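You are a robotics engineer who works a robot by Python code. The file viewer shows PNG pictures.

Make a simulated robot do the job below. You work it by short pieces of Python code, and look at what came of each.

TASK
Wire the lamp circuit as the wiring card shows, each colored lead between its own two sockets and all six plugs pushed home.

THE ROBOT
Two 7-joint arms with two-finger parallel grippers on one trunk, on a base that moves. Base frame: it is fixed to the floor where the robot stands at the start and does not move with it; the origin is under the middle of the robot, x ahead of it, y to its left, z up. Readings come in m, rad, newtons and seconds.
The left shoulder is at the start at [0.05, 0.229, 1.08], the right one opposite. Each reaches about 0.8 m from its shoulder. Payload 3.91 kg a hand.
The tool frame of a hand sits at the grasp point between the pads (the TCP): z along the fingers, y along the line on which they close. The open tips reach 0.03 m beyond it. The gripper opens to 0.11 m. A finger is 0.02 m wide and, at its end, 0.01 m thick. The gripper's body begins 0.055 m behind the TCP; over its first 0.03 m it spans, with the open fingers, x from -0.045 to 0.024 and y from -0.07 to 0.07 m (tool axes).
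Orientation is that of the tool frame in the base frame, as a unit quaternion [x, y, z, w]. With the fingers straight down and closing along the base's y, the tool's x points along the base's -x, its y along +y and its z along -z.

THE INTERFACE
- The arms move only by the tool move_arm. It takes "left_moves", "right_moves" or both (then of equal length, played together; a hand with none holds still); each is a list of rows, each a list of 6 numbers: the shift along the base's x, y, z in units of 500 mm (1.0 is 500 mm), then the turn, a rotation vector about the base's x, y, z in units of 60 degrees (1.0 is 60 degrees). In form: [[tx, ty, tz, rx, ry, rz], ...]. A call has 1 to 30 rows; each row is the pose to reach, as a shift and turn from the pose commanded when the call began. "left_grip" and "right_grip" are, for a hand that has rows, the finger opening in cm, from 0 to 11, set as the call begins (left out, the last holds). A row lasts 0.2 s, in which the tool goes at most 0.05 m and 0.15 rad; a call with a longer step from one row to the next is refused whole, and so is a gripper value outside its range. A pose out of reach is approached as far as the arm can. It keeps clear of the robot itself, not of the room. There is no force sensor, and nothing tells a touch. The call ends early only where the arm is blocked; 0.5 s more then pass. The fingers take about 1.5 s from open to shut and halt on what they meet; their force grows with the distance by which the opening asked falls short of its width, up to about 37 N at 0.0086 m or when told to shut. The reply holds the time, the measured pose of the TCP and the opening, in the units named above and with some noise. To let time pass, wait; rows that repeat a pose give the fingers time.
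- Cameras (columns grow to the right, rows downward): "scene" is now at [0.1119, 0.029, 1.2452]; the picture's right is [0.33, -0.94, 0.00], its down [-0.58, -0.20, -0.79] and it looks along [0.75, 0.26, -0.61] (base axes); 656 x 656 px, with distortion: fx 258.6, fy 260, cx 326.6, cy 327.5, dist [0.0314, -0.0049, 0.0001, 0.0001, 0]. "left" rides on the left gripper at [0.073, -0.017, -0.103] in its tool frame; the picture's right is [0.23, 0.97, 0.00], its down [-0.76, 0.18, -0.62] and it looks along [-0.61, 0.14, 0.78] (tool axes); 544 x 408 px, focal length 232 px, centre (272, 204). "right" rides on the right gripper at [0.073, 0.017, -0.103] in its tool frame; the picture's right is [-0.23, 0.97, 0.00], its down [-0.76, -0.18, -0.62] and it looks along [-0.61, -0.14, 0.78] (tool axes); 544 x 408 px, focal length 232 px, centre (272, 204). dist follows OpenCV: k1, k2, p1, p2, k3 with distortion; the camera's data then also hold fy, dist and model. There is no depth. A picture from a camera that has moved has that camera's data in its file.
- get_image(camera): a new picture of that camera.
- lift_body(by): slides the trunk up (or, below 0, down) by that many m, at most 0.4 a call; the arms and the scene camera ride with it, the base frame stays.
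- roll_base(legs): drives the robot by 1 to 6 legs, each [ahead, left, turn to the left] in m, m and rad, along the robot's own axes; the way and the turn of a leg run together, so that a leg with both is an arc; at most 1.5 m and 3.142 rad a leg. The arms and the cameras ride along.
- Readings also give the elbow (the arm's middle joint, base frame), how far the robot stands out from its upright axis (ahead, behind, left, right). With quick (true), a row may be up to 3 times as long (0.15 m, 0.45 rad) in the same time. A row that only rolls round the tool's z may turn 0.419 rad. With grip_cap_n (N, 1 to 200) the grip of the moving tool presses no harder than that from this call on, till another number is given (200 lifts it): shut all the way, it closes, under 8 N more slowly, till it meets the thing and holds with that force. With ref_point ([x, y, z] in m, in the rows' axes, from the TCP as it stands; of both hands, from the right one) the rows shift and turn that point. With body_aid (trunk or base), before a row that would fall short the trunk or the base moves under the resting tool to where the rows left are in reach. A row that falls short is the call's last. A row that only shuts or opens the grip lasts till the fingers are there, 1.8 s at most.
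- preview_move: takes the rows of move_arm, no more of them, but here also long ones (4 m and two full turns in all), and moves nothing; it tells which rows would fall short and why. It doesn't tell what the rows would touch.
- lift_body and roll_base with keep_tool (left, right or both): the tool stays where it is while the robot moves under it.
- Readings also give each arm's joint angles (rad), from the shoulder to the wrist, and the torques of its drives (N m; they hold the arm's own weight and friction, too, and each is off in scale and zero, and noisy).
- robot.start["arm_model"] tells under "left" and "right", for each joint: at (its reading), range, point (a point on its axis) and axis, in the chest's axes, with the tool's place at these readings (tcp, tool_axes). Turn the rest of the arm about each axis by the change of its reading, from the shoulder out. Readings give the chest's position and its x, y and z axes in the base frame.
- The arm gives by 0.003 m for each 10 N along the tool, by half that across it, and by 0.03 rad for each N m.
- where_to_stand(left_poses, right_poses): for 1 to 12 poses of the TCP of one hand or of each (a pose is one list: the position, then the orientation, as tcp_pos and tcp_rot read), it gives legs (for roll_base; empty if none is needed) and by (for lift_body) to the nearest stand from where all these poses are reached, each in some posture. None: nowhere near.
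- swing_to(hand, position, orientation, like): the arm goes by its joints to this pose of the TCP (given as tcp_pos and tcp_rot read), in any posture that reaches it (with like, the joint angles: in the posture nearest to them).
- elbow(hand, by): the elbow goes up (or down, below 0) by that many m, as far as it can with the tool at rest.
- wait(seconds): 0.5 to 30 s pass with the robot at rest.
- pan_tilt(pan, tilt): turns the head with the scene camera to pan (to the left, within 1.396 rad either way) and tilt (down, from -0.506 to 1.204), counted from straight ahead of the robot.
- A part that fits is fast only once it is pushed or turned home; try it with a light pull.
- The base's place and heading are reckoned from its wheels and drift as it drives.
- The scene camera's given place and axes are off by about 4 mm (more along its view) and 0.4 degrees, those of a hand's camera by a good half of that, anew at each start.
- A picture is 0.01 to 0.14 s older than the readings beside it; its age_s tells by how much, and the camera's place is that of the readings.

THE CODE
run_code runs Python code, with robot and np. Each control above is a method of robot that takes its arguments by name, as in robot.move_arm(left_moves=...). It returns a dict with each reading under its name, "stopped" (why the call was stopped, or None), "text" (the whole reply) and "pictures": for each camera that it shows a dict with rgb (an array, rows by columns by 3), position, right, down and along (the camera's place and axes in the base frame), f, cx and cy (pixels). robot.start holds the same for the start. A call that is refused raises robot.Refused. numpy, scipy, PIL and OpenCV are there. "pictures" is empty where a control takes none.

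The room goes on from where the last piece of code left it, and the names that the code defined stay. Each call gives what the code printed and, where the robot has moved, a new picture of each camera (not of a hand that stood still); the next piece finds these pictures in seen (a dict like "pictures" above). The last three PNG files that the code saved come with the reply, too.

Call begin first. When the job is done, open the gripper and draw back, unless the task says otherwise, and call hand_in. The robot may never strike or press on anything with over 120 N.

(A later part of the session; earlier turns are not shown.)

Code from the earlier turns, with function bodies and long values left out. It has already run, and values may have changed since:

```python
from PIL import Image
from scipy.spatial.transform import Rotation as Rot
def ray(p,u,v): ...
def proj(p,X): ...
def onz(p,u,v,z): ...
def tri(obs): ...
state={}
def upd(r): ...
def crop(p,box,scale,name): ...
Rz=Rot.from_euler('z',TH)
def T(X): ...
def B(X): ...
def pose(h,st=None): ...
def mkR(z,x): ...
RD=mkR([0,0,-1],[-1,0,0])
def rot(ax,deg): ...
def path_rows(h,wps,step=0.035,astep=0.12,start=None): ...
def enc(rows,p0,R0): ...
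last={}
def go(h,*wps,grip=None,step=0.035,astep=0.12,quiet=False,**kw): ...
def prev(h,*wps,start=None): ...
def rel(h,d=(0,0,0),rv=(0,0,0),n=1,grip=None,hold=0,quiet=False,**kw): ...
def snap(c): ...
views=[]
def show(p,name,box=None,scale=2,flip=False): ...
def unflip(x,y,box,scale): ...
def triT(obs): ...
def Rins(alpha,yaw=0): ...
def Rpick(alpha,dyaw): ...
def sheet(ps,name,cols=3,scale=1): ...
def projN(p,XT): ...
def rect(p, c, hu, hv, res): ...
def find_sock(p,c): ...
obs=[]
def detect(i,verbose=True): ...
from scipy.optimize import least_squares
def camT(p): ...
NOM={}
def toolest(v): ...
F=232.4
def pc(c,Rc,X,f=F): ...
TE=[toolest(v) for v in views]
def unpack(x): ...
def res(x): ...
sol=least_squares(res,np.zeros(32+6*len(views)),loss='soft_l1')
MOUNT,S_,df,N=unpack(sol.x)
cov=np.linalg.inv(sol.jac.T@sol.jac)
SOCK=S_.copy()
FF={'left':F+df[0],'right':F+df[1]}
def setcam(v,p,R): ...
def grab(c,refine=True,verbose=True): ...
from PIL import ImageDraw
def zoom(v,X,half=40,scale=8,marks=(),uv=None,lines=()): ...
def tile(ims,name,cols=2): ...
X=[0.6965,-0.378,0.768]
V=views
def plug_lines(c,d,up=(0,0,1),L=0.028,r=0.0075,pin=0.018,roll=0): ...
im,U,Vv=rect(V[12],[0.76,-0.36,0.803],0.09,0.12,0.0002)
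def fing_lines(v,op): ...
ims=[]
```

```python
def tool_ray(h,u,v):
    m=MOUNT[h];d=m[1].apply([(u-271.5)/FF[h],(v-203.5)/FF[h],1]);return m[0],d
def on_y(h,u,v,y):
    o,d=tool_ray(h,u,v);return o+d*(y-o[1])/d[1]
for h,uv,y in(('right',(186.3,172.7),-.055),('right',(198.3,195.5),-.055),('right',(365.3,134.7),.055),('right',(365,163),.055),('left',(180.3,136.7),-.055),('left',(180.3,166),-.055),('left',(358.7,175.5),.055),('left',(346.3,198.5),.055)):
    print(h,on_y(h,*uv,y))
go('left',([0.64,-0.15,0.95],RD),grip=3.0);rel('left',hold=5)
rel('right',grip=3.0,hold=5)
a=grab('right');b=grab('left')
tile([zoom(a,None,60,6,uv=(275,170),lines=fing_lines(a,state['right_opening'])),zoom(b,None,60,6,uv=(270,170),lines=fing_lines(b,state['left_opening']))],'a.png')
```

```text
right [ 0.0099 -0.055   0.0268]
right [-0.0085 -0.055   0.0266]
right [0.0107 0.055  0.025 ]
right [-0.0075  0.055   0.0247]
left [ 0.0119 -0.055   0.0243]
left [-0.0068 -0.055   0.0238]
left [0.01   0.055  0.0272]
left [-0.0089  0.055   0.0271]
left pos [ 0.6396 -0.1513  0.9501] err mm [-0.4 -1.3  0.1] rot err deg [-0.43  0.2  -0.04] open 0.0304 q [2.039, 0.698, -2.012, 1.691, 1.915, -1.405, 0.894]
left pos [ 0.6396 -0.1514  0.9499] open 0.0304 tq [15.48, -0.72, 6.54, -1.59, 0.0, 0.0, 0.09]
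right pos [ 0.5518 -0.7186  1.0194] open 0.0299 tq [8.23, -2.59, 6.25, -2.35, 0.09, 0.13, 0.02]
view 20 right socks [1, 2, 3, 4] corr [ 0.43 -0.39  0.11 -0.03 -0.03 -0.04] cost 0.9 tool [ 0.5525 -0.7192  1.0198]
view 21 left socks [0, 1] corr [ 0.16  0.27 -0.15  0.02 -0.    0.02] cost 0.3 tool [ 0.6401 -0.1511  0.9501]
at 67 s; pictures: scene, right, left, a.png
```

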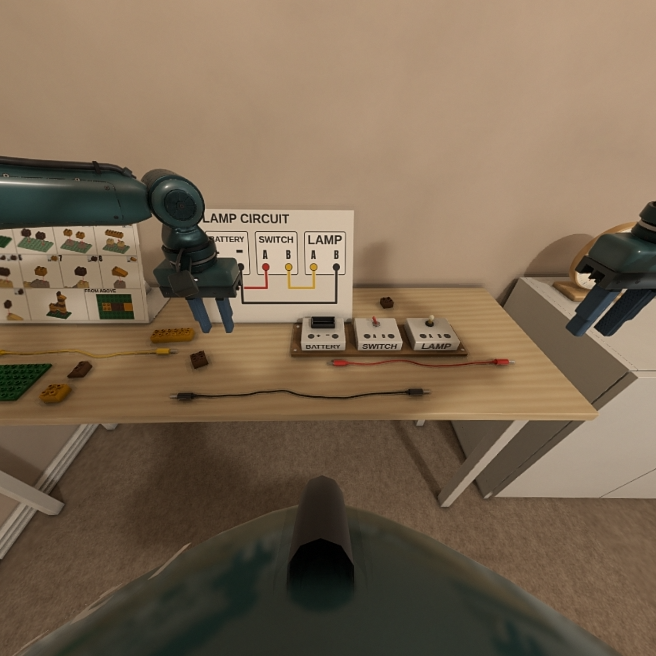

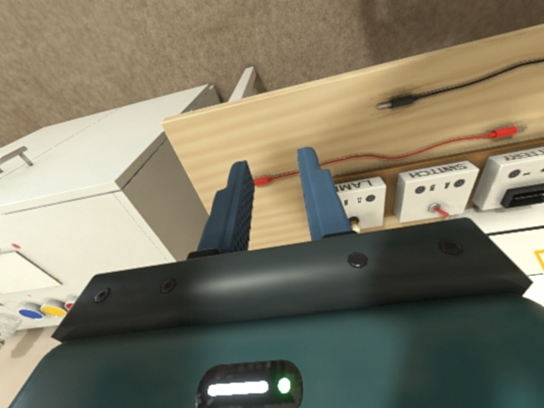

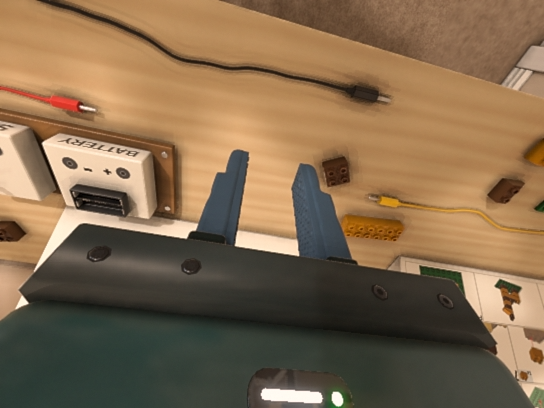

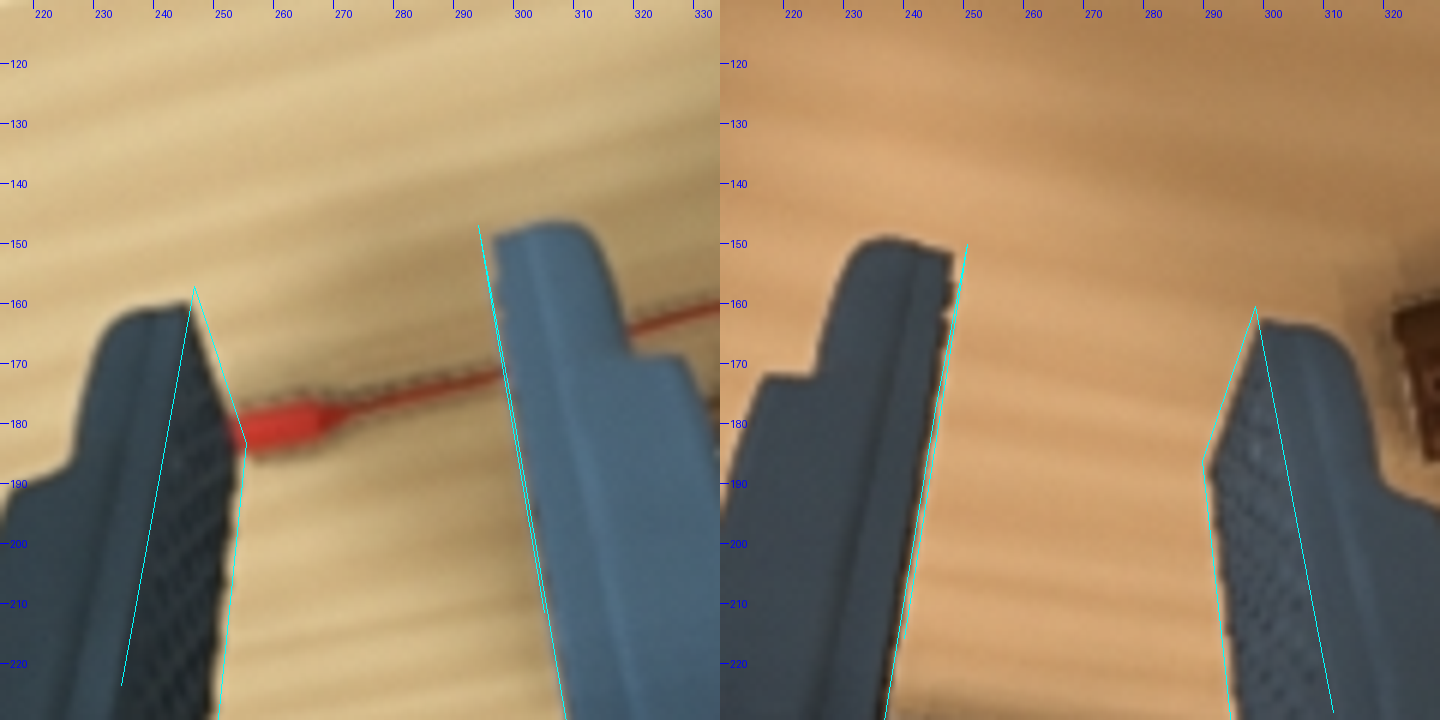

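```python
print('board front',T(onz(V[14],*projN(V[14],[0.72,-0.33,0.773])[0],0.773)))
im,U,Vv=rect(V[1],[0.72,-0.70,0.767],0.06,0.10,0.0002);Image.fromarray(im).save('a.png')
q=state['right_joint angles'];like=[q[0],q[1],q[2],q[3],q[4]+np.pi,-q[5],q[6]+np.pi]
print(like)
def swing(h,p,R,like=None):
    kw={} if like is None else {'like':list(map(float,like))}
    r=upd(robot.swing_to(hand=h,position=list(map(float,B(np.array(p,float)))),orientation=list(map(float,(Rz*R).as_quat())),**kw))
    print(pose(h)[0],state[h+'_joint angles']);return r
r=swing('right',[0.55,-0.70,1.05],RD,like)
print(r['text'])
prev('right',([0.62,-0.72,0.95],Rins(0,90)),([0.69,-0.75,0.88],Rpick(55,-90)),([0.69,-0.75,0.79],Rpick(55,-90)))
```

```text
board front [ 0.72  -0.33   0.773]
[2.014, 1.281, -1.66, 1.859, 1.7885926535897931, -1.852, 0.5885926535897932]
[ 0.5513 -0.6996  1.0518] [1.965, 1.227, -1.524, 1.854, 1.826, -1.93, 0.665]
clock: 72.5
left_tcp_pos: [0.65, 0.0974, 0.95]
left_tcp_rot: [-0.19, 0.982, -0.004, -0.001]
left_opening: 0.0304
left_joint angles: [2.032, 0.698, -2.016, 1.693, 1.909, -1.398, 0.897]
left_joint torques: [15.15, -0.53, 6.53, -1.65, 0.03, 0.03, 0.05]
left_elbow: [0.382, 0.2286, 1.1826]
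right_tcp_pos: [0.7719, -0.4444, 1.0518]
right_tcp_rot: [-0.191, 0.982, 0.0, 0.001]
right_opening: 0.0299
right_joint angles: [1.965, 1.227, -1.524, 1.854, 1.826, -1.93, 0.665]
right_joint torques: [8.28, -1.43, 6.14, -1.98, 0.13, 0.19, 0.1]
right_elbow: [0.6162, -0.6773, 1.1288]
trunk travel left (down, up): [-0.298, 0.205]
robot x, y, heading: [0.2727, -0.2577, 0.374]
stands out: [0.527, 0.295, 0.486, 0.576]
chest position: [0.2755, -0.258, 1.0817]
chest axes: [[0.931, 0.3651, 0.0], [-0.3651, 0.931, -0.0001], [0.0, 0.0001, 1.0]]
head pan, tilt: [0.0, 0.7]
every row is in reach
at 72 s; pictures: scene, right, a.png
```

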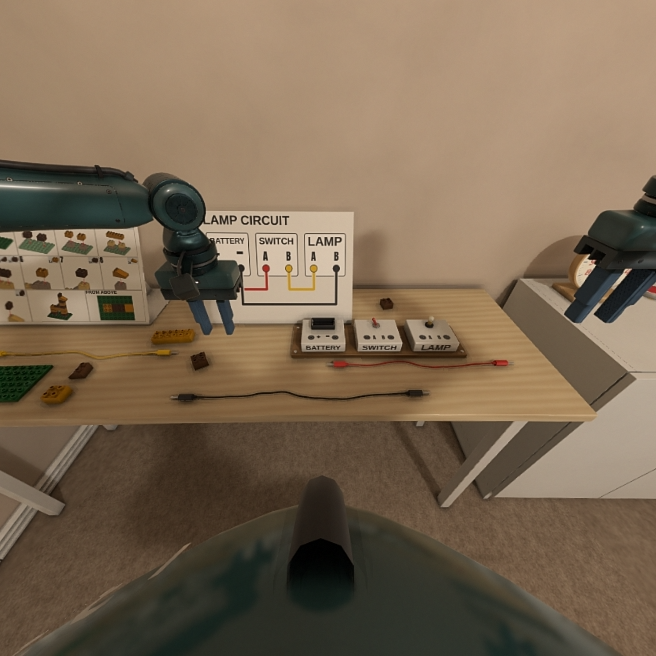

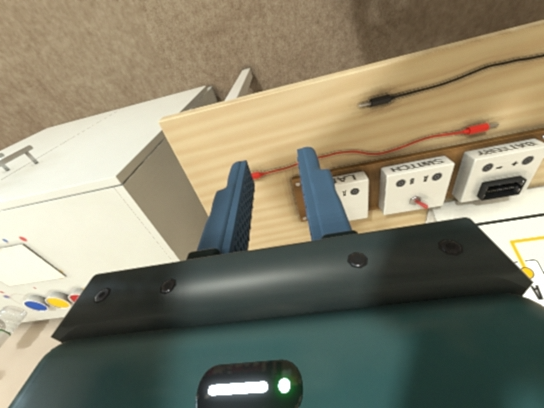

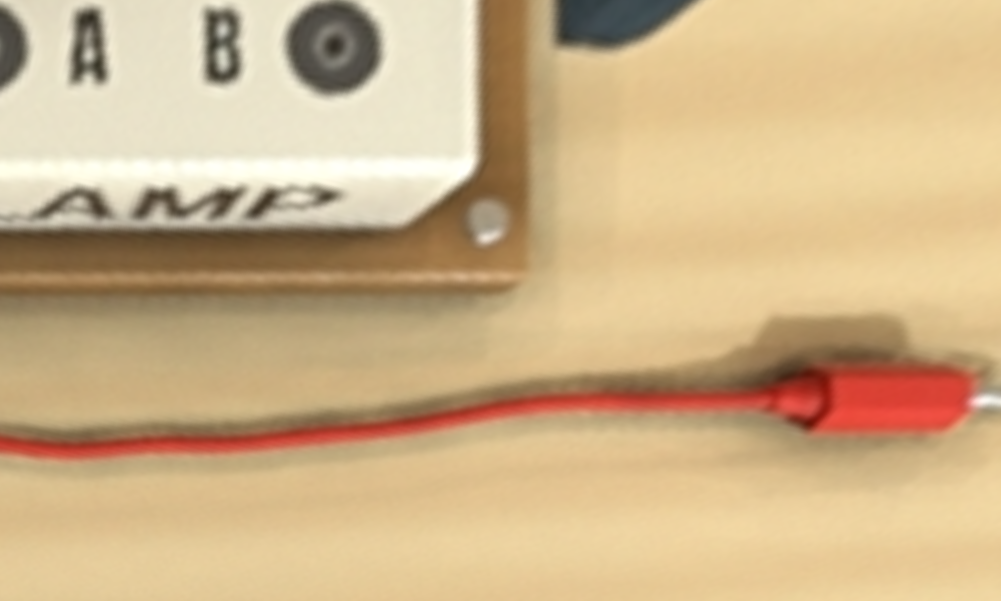

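```python
ZT=0.761;ZA=ZT+0.006
def grasp_pose(c,dyaw,alpha,clear=0.001,back=0.018):
    # c: centre of plug body; contact centre 'back' behind the shoulder; lowest finger corner 'clear' above the table
    a=np.radians(alpha);d=np.array([np.cos(np.radians(dyaw)),np.sin(np.radians(dyaw)),0]);R=Rpick(alpha,dyaw)
    front=0.01*np.sin(a)+0.029*np.cos(a);low=0.01*np.cos(a)+0.029*np.sin(a)
    sh=np.array(c)+d*0.014
    p=sh-d*(back-0.0145)-d*front;p[2]=ZT+clear+low
    return p,R
gp,gR=grasp_pose([0.70,-0.778,ZA],-90,50);print(gp)
go('right',([0.62,-0.72,0.95],Rins(0,90)),([0.69,-0.75,0.89],gR),(gp+[0,0,0.07],gR),grip=3.0)
upd(robot.wait(seconds=0.5));a=grab('right')
tile([zoom(a,[0.70,-0.778,ZA],50,8,lines=plug_lines([0.70,-0.778,ZA],[0,-1,0],r=0.007))],'a.png',1)
```

```text
[ 0.7    -0.7622  0.7906]
right pos [ 0.6986 -0.7621  0.8582] err mm [-1.4  0.1 -2.4] rot err deg [-0.1  -0.27 -0.23] open 0.0299 q [1.627, 0.77, -1.894, 1.356, 1.089, -1.698, -0.963]
view 22 right no sockets tool [ 0.6989 -0.762   0.8589]
at 78 s; pictures: scene, right, a.png
```

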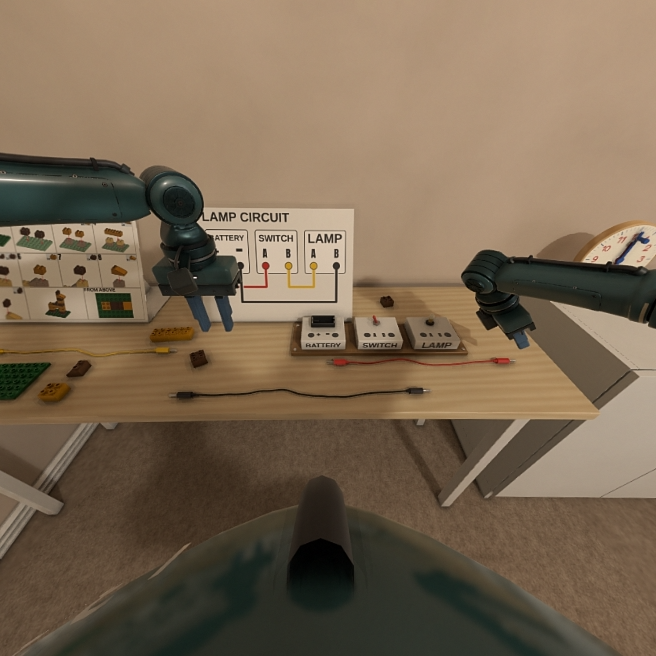

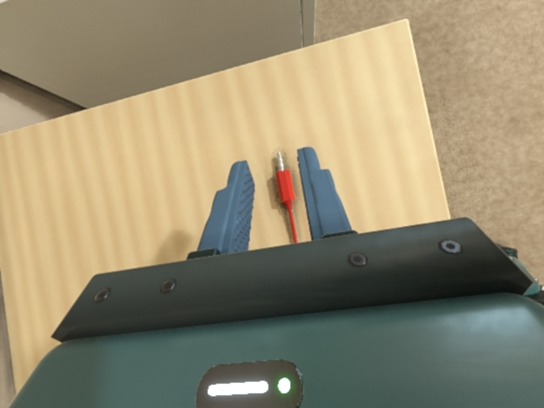

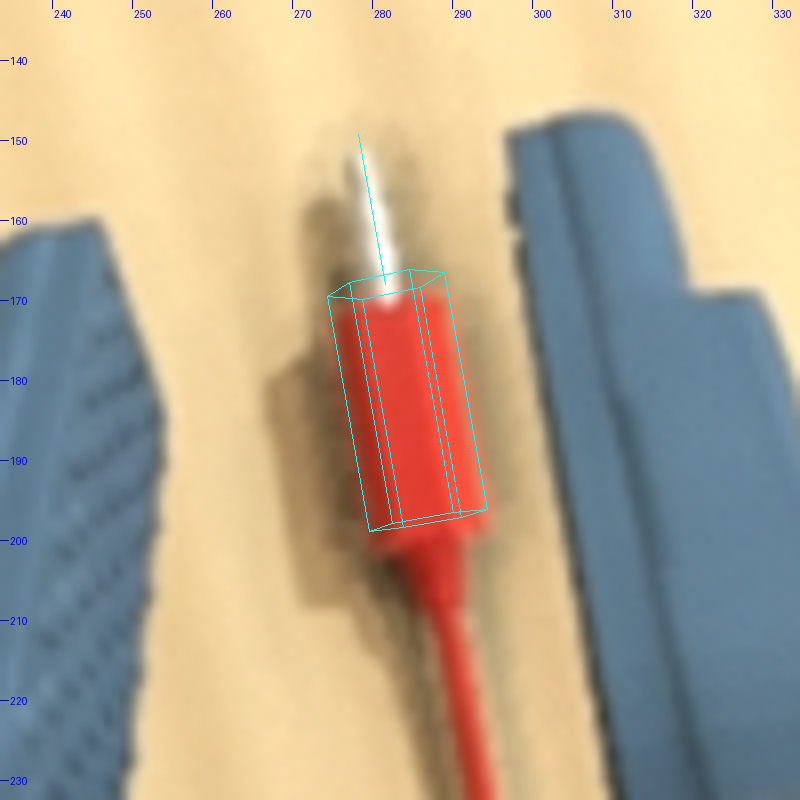

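```python
def est(h):
    v=snap(h);return toolest(v)
def fine(h,p,R,n=1,grip=None,step=0.01,verbose=True):
    for i in range(n):
        p0,R0=est(h);d=np.array(p)-p0;rv=np.degrees((R*R0.inv()).as_rotvec())
        k=max(1,int(np.ceil(max(np.linalg.norm(d)/step,np.linalg.norm(rv)/4))))
        rel(h,d,rv,n=k,hold=1,grip=grip,quiet=True)
    p0,R0=est(h)
    if verbose: print(h,'at',p0,'err mm',np.round((p0-p)*1e3,1),'rot',np.round(np.degrees((R0*R.inv()).as_rotvec()),2),'open',state[h+'_opening'],'tq',state[h+'_joint torques'])
c=[0.6998,-0.7756,ZA]
gp,gR=grasp_pose(c,-90,50)
fine('right',gp+[0,0,0.015],gR,n=2,grip=2.6)
b=grab('right')
tile([zoom(v,c,40,8,lines=plug_lines(c,[0,-1,0],r=0.007)) for v in (a,b,V[1],V[6])],'a.png',2)
```

```text
right at [ 0.7009 -0.7591  0.8059] err mm [1.1 0.7 0.2] rot [-0.15  0.15 -0.11] open 0.0256 tq [13.5, 1.06, 5.78, -1.74, -0.38, -0.32, 0.07]
view 23 right no sockets tool [ 0.7009 -0.7591  0.8059]
at 80 s; pictures: scene, right, a.png
```

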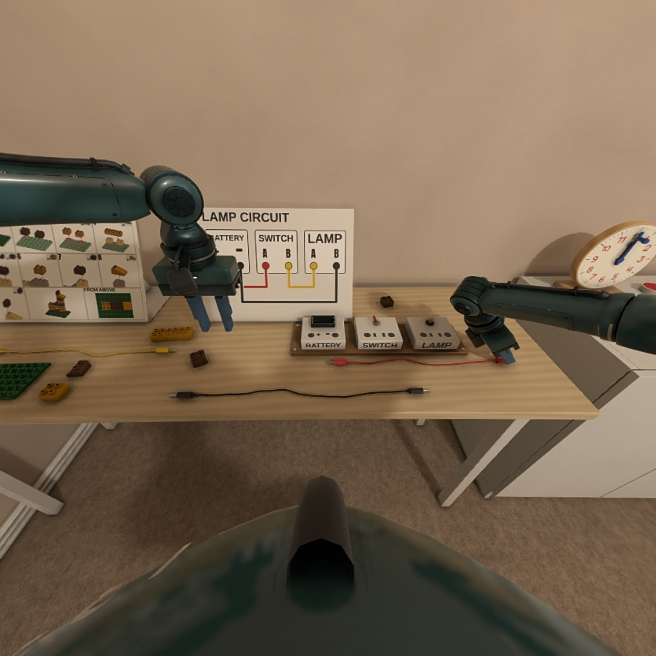

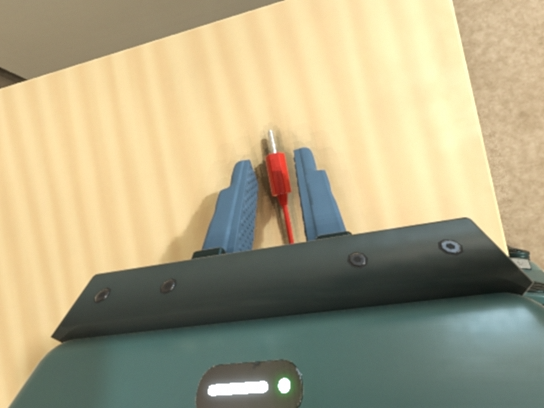

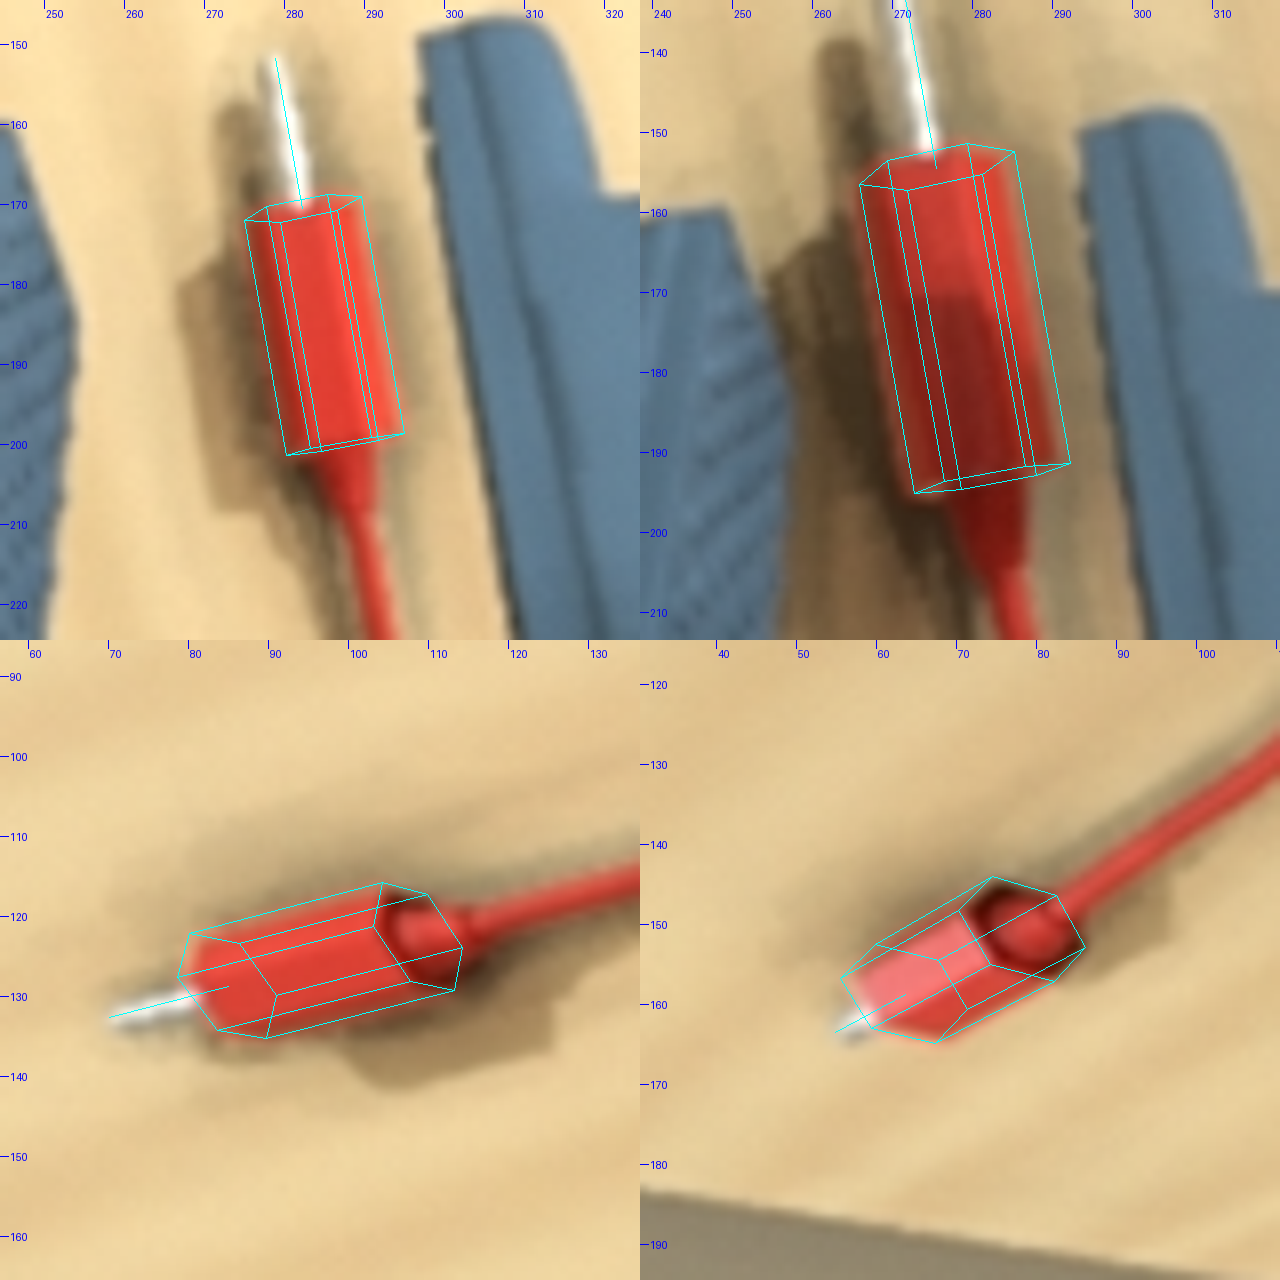

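```python
fine('right',gp+[0,0,0.004],gR,n=1,step=0.005)
fine('right',gp,gR,n=1,step=0.002)
b=grab('right');s=grab('scene')
tile([zoom(b,c,40,8,lines=plug_lines(c,[0,-1,0],r=0.007)),zoom(s,[0.7,-0.72,0.8],40,8)],'a.png',2)
```

```text
right at [ 0.6994 -0.7618  0.7935] err mm [-0.4 -2.  -1.1] rot [ 0.41  0.14 -0.14] open 0.0256 tq [13.67, 1.19, 5.57, -1.99, -0.38, -0.21, 0.0]
right at [ 0.699  -0.7585  0.792 ] err mm [-0.8  1.3  1.3] rot [-0.13  0.14  0.46] open 0.0256 tq [13.57, 1.43, 5.68, -2.05, -0.35, -0.3, 0.04]
view 24 right no sockets tool [ 0.699  -0.7585  0.792 ]
view 25 scene
at 82 s; pictures: scene, right, a.png
```

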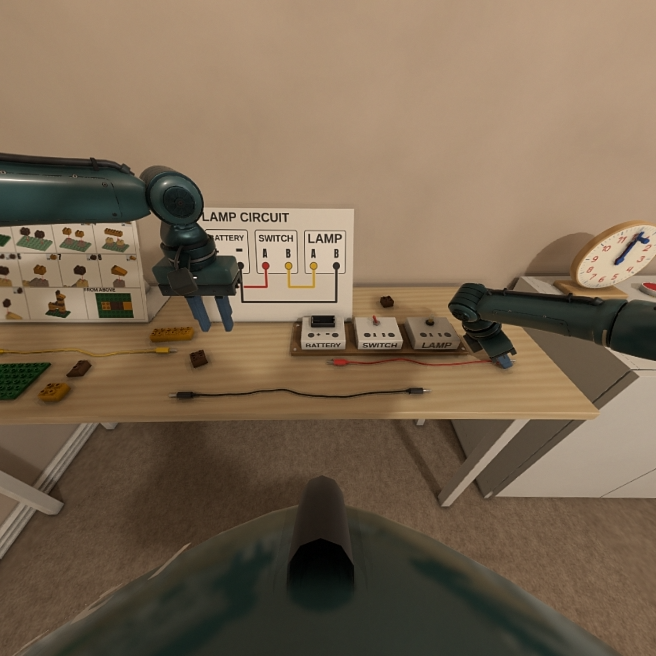

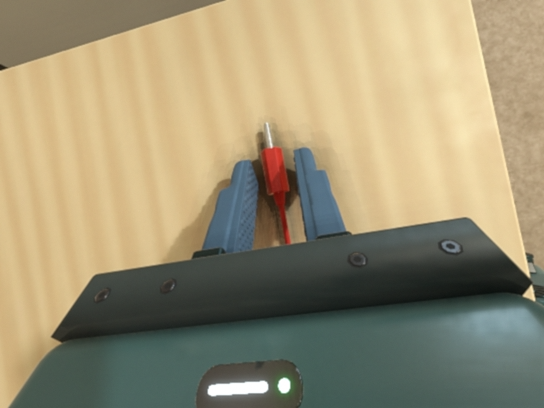

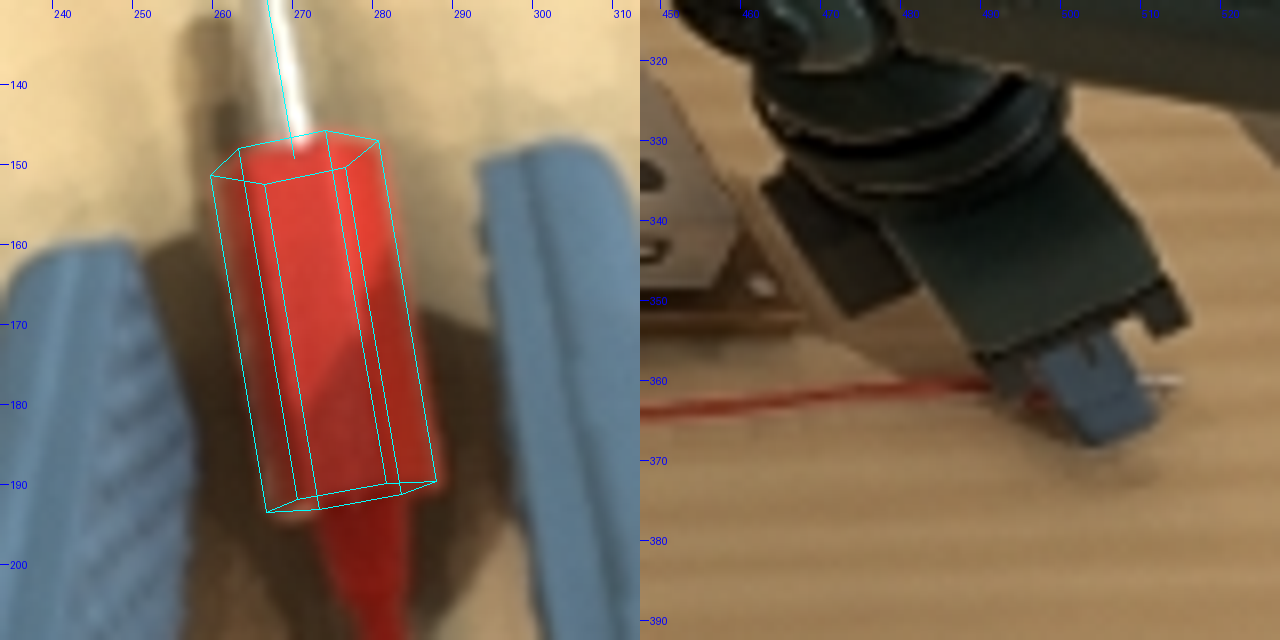

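```python
rel('right',[0.0005,-0.0006,-0.0012],n=1,hold=2)
p,R=est('right');print(p,(p-gp)*1e3)
upd(robot.wait(seconds=1.0));p,R=est('right');print(p,(p-gp)*1e3,state['right_joint torques'])
b=grab('right')
tile([zoom(b,c,40,8,lines=plug_lines(c,[0,-1,0],r=0.007))],'a.png',1)
```

```text
right pos [ 0.7008 -0.7582  0.7902] open 0.0256 tq [14.0, 1.75, 5.66, -1.38, -0.42, -0.27, 0.03]
[ 0.7005 -0.7589  0.7903] [ 0.6655  0.8787 -0.3738]
[ 0.7003 -0.7589  0.7903] [ 0.5498  0.8671 -0.3741] [13.99, 2.06, 5.5, -1.63, -0.4, -0.27, 0.06]
view 26 right no sockets tool [ 0.7003 -0.7589  0.7903]
at 83 s; pictures: scene, a.png
```

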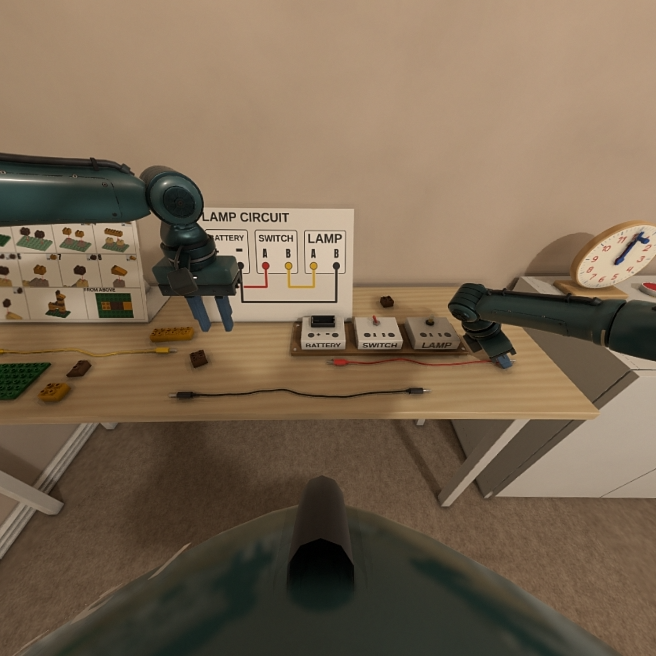

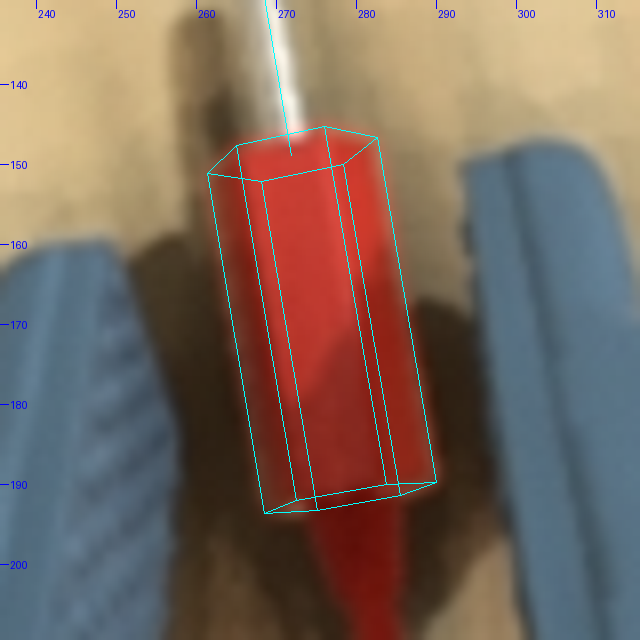

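```python
rel('right',grip=0,hold=4)
g1=grab('right')
rel('right',[0,0,0.02],n=4,hold=1)
g2=grab('right')
tile([zoom(v,None,45,8,uv=(275,165),lines=plug_lines(c,[0,-1,0],r=0.007) if v is g1 else ()) for v in(g1,g2)],'a.png',2)
```

```text
right pos [ 0.7007 -0.7582  0.7902] open 0.0123 tq [13.75, 1.71, 5.46, -1.77, -0.34, -0.26, 0.02]
view 27 right no sockets tool [ 0.7003 -0.759   0.7903]
right pos [ 0.7009 -0.758   0.8099] open 0.0123 tq [14.62, 1.71, 5.68, -1.53, -0.44, -0.34, 0.06]
view 28 right no sockets tool [ 0.7006 -0.7591  0.8104]
at 86 s; pictures: scene, right, a.png
```

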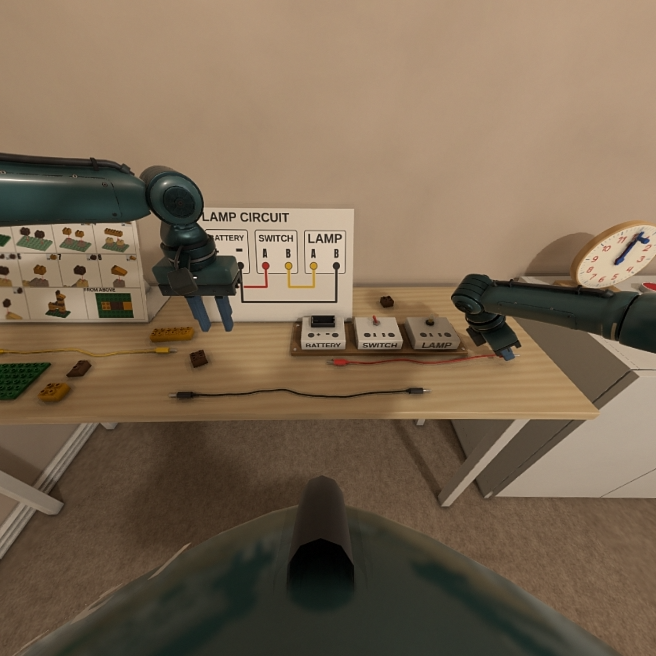

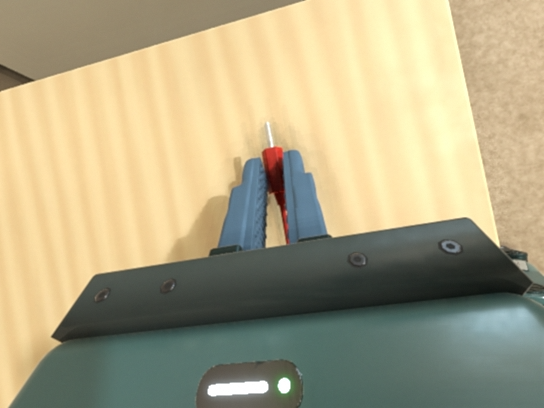

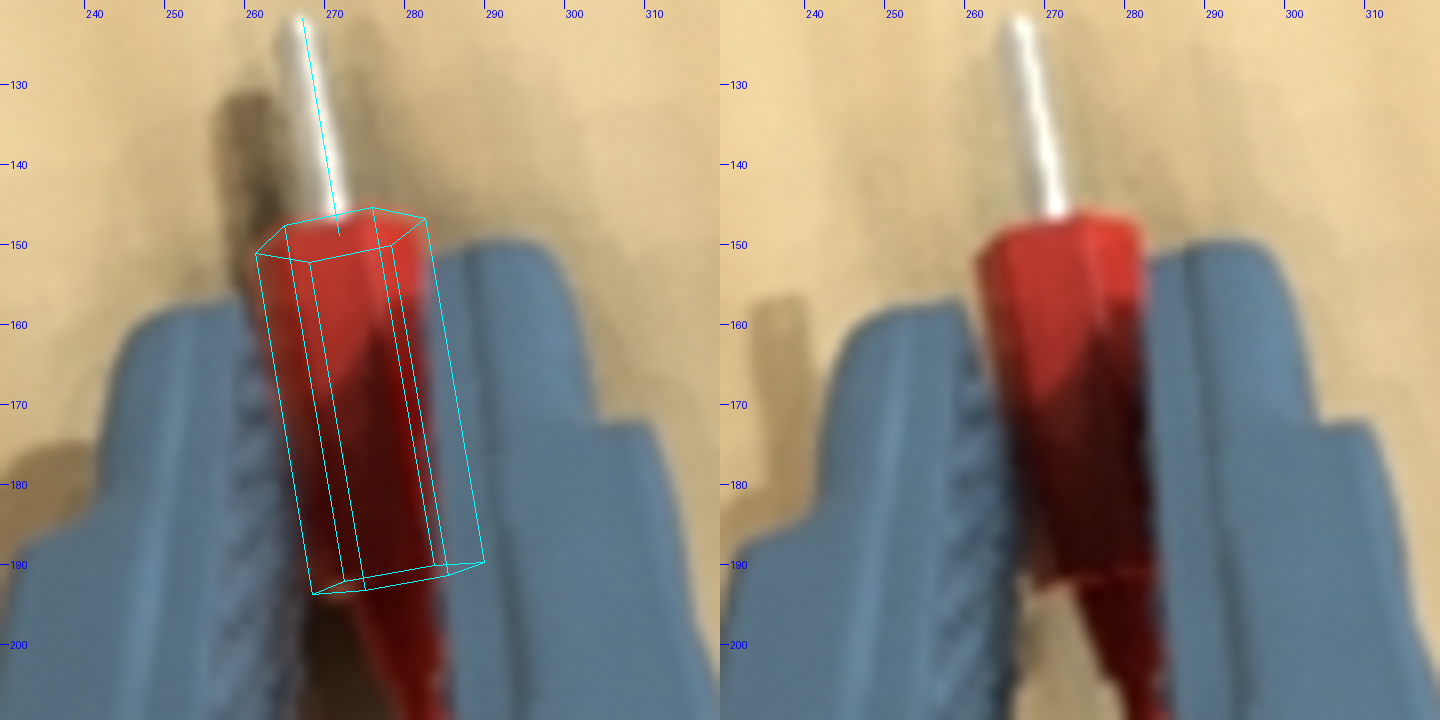

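```python
p,R=g1['tool'];HELD={'c':R.inv().apply(np.array(c)-p),'d':R.inv().apply([0,-1,0])};print(HELD)
go('left',([0.52,0.0,1.0],RD))
WP=[([0.695,-0.72,0.90],gR),([0.69,-0.64,1.0],Rins(0,90)),([0.685,-0.55,1.08],Rins(50,60)),([0.68,-0.44,1.14],Rins(50,40))]
prev('right',*WP,([0.66,-0.26,1.24],Rins(50,40)),([0.66,-0.35,1.0],Rins(50,30)),([0.735,-0.46,0.87],Rins(50,10)))
```

```text
{'c': array([-0.0023,  0.0006,  0.0285]), 'd': array([0.7647, 0.0066, 0.6444])}
left pos [0.5199 0.0007 0.9995] err mm [-0.1  0.7 -0.5] rot err deg [-0.07 -0.34  0.07] open 0.0304 q [2.316, 1.332, -2.004, 2.066, 1.857, -1.747, 0.733]
every row is in reach
at 88 s; pictures: scene, left
```

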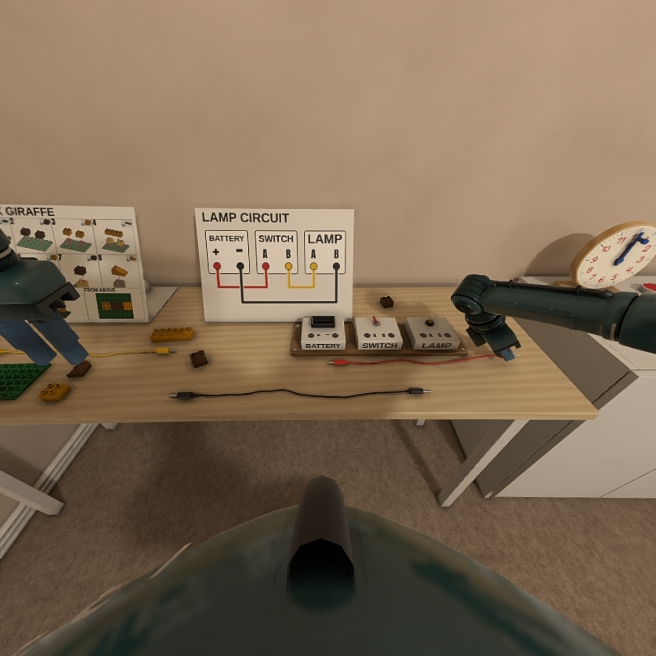

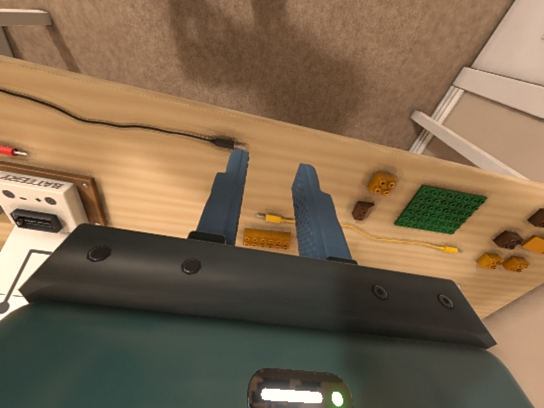

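```python
go('right',*WP[:3],step=0.02,astep=0.09)
```

```text
right pos [ 0.6838 -0.5525  1.0799] err mm [-1.2 -2.5 -0.1] rot err deg [ 0.24 -0.09 -0.14] open 0.0123 q [1.578, 1.042, -1.185, 1.693, 1.951, -1.141, -0.396]
at 94 s; pictures: scene, right
```

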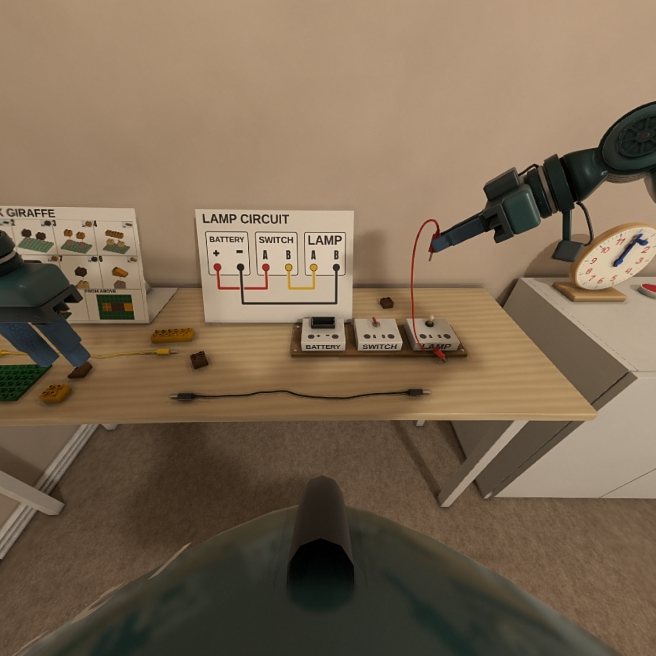

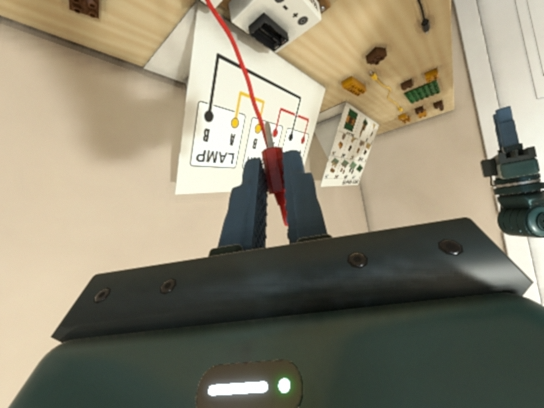

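```python
s0=grab('scene')
upd(robot.wait(seconds=0.5));s1=grab('scene')
upd(robot.wait(seconds=4));s2=grab('scene')
upd(robot.wait(seconds=0.5));s3=grab('scene')
tile([zoom(s,None,90,4,uv=(420,295)) for s in(s0,s1,s2,s3)],'a.png',2)
```

```text
view 29 scene
view 30 scene
view 31 scene
view 32 scene
at 102 s; pictures: scene, a.png
```

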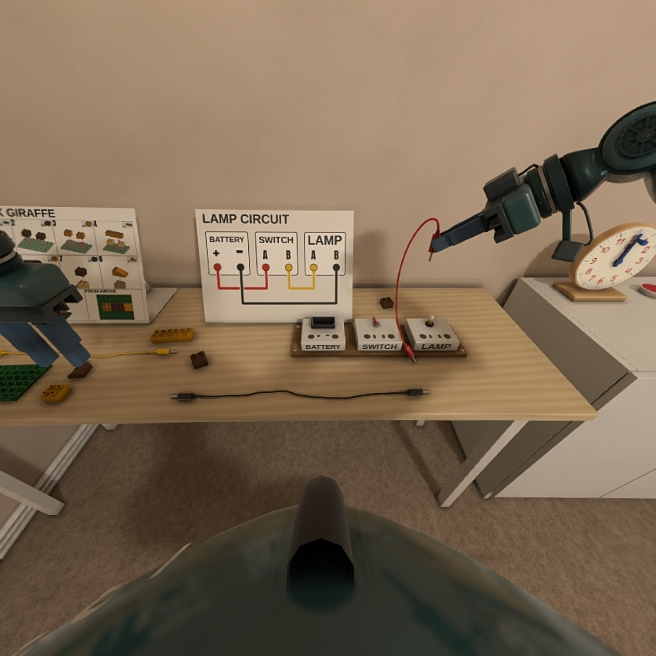

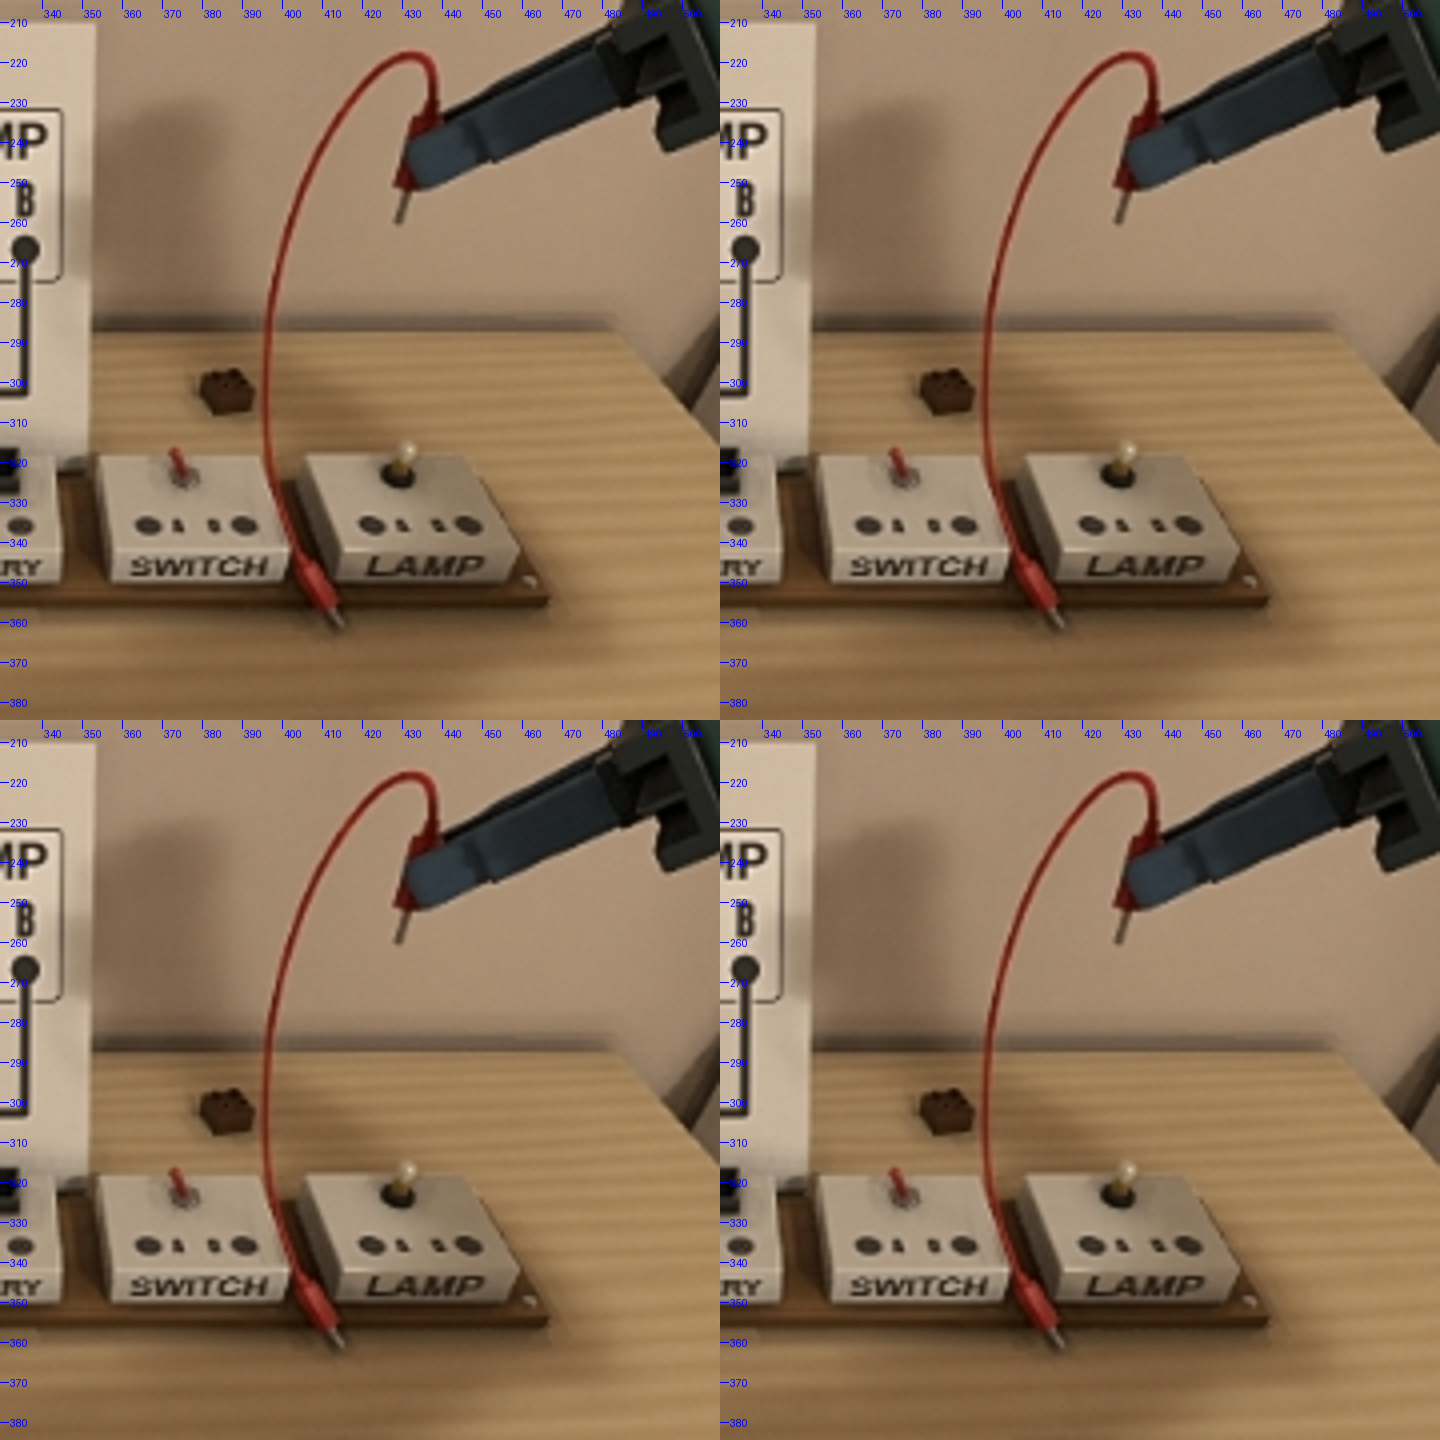

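```python
def smooth(h,p1,R1,n,**kw):
    p0,R0=pose(h);p1=np.array(p1,float);dr=(R1*R0.inv()).as_rotvec()
    rows=[]
    for i in range(1,n+1):
        t=i/n;s=t*t*t*(10-15*t+6*t*t) if kw.get('jerk',False) else (1-np.cos(np.pi*t))/2
        rows.append((p0+(p1-p0)*s,Rot.from_rotvec(dr*s)*R0))
    r=upd(robot.move_arm(**{h+'_moves':enc(rows,p0,R0)}));last['r']=r
    p,R=pose(h)
    if np.linalg.norm(p-p1)>0.01: print(r['text'])
    print(h,'pos',p,'err',np.round((p-p1)*1e3,1),'open',state[h+'_opening'],'q',state[h+'_joint angles'])
smooth('right',[0.66,-0.555,1.14],Rins(50,60),12)
upd(robot.wait(seconds=2))
smooth('right',[0.62,-0.27,1.14],Rins(50,60),30)
upd(robot.wait(seconds=4))
s0=grab('scene');upd(robot.wait(seconds=0.5));s1=grab('scene')
tile([zoom(s,None,110,3,uv=(280,290)) for s in(s0,s1)],'a.png',2)
```

```text
right pos [ 0.6598 -0.5542  1.1399] err [-0.2  0.8 -0.1] open 0.0123 q [1.684, 1.033, -1.121, 1.689, 1.984, -1.269, -0.307]
right pos [ 0.6204 -0.2682  1.1398] err [ 0.4  1.8 -0.2] open 0.0123 q [1.859, 0.391, -1.316, 1.737, 1.58, -1.063, 0.415]
view 33 scene
view 34 scene
at 118 s; pictures: scene, right, a.png
```

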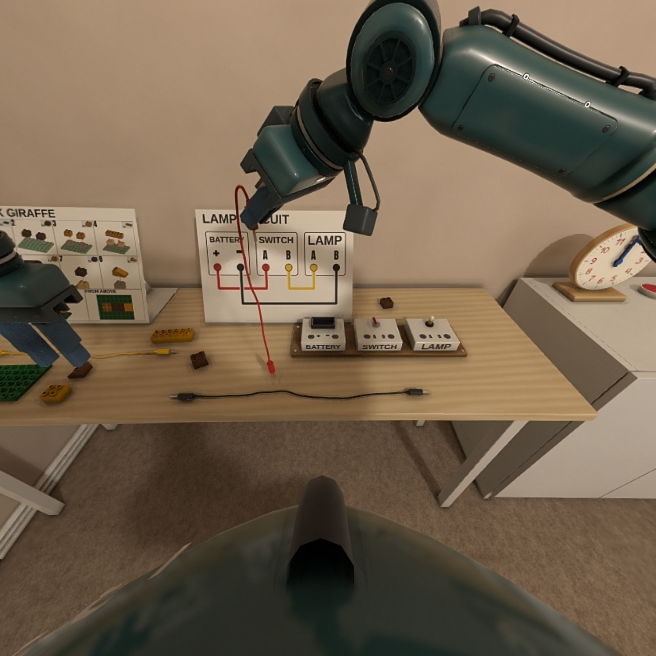

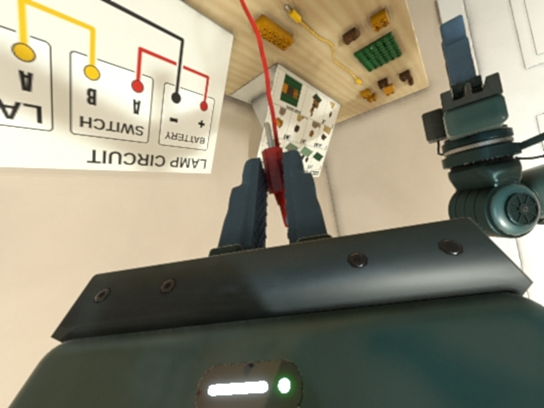

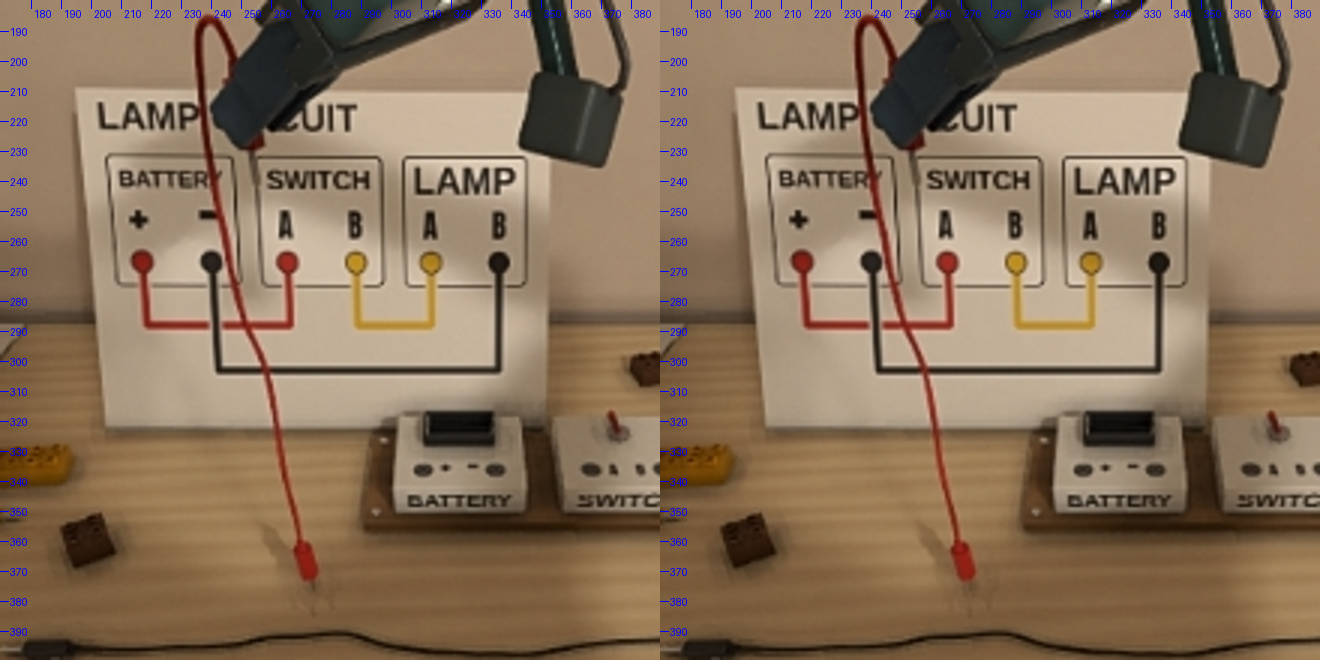

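```python
print(T(onz(s1,274,376,0.775)),T(onz(s1,274,376,0.761)))
go('right',([0.62,-0.28,1.115],Rins(50,60)),([0.62,-0.32,1.08],Rins(50,60)),([0.625,-0.38,1.02],Rins(50,55)),([0.64,-0.43,0.95],Rins(50,45)),step=0.01,astep=0.04)
s1=grab('scene');tile([zoom(s1,None,110,5,uv=(330,320))],'a.png',1)
```

```text
[ 0.6576 -0.2258  0.775 ] [ 0.6691 -0.2223  0.761 ]
right pos [ 0.6399 -0.4304  0.9493] err mm [-0.1 -0.4 -0.7] rot err deg [-0.16  0.18  0.07] open 0.0123 q [1.485, 0.911, -1.494, 2.126, 1.098, -0.831, 0.585]
view 35 scene
at 124 s; pictures: scene, right, a.png
```

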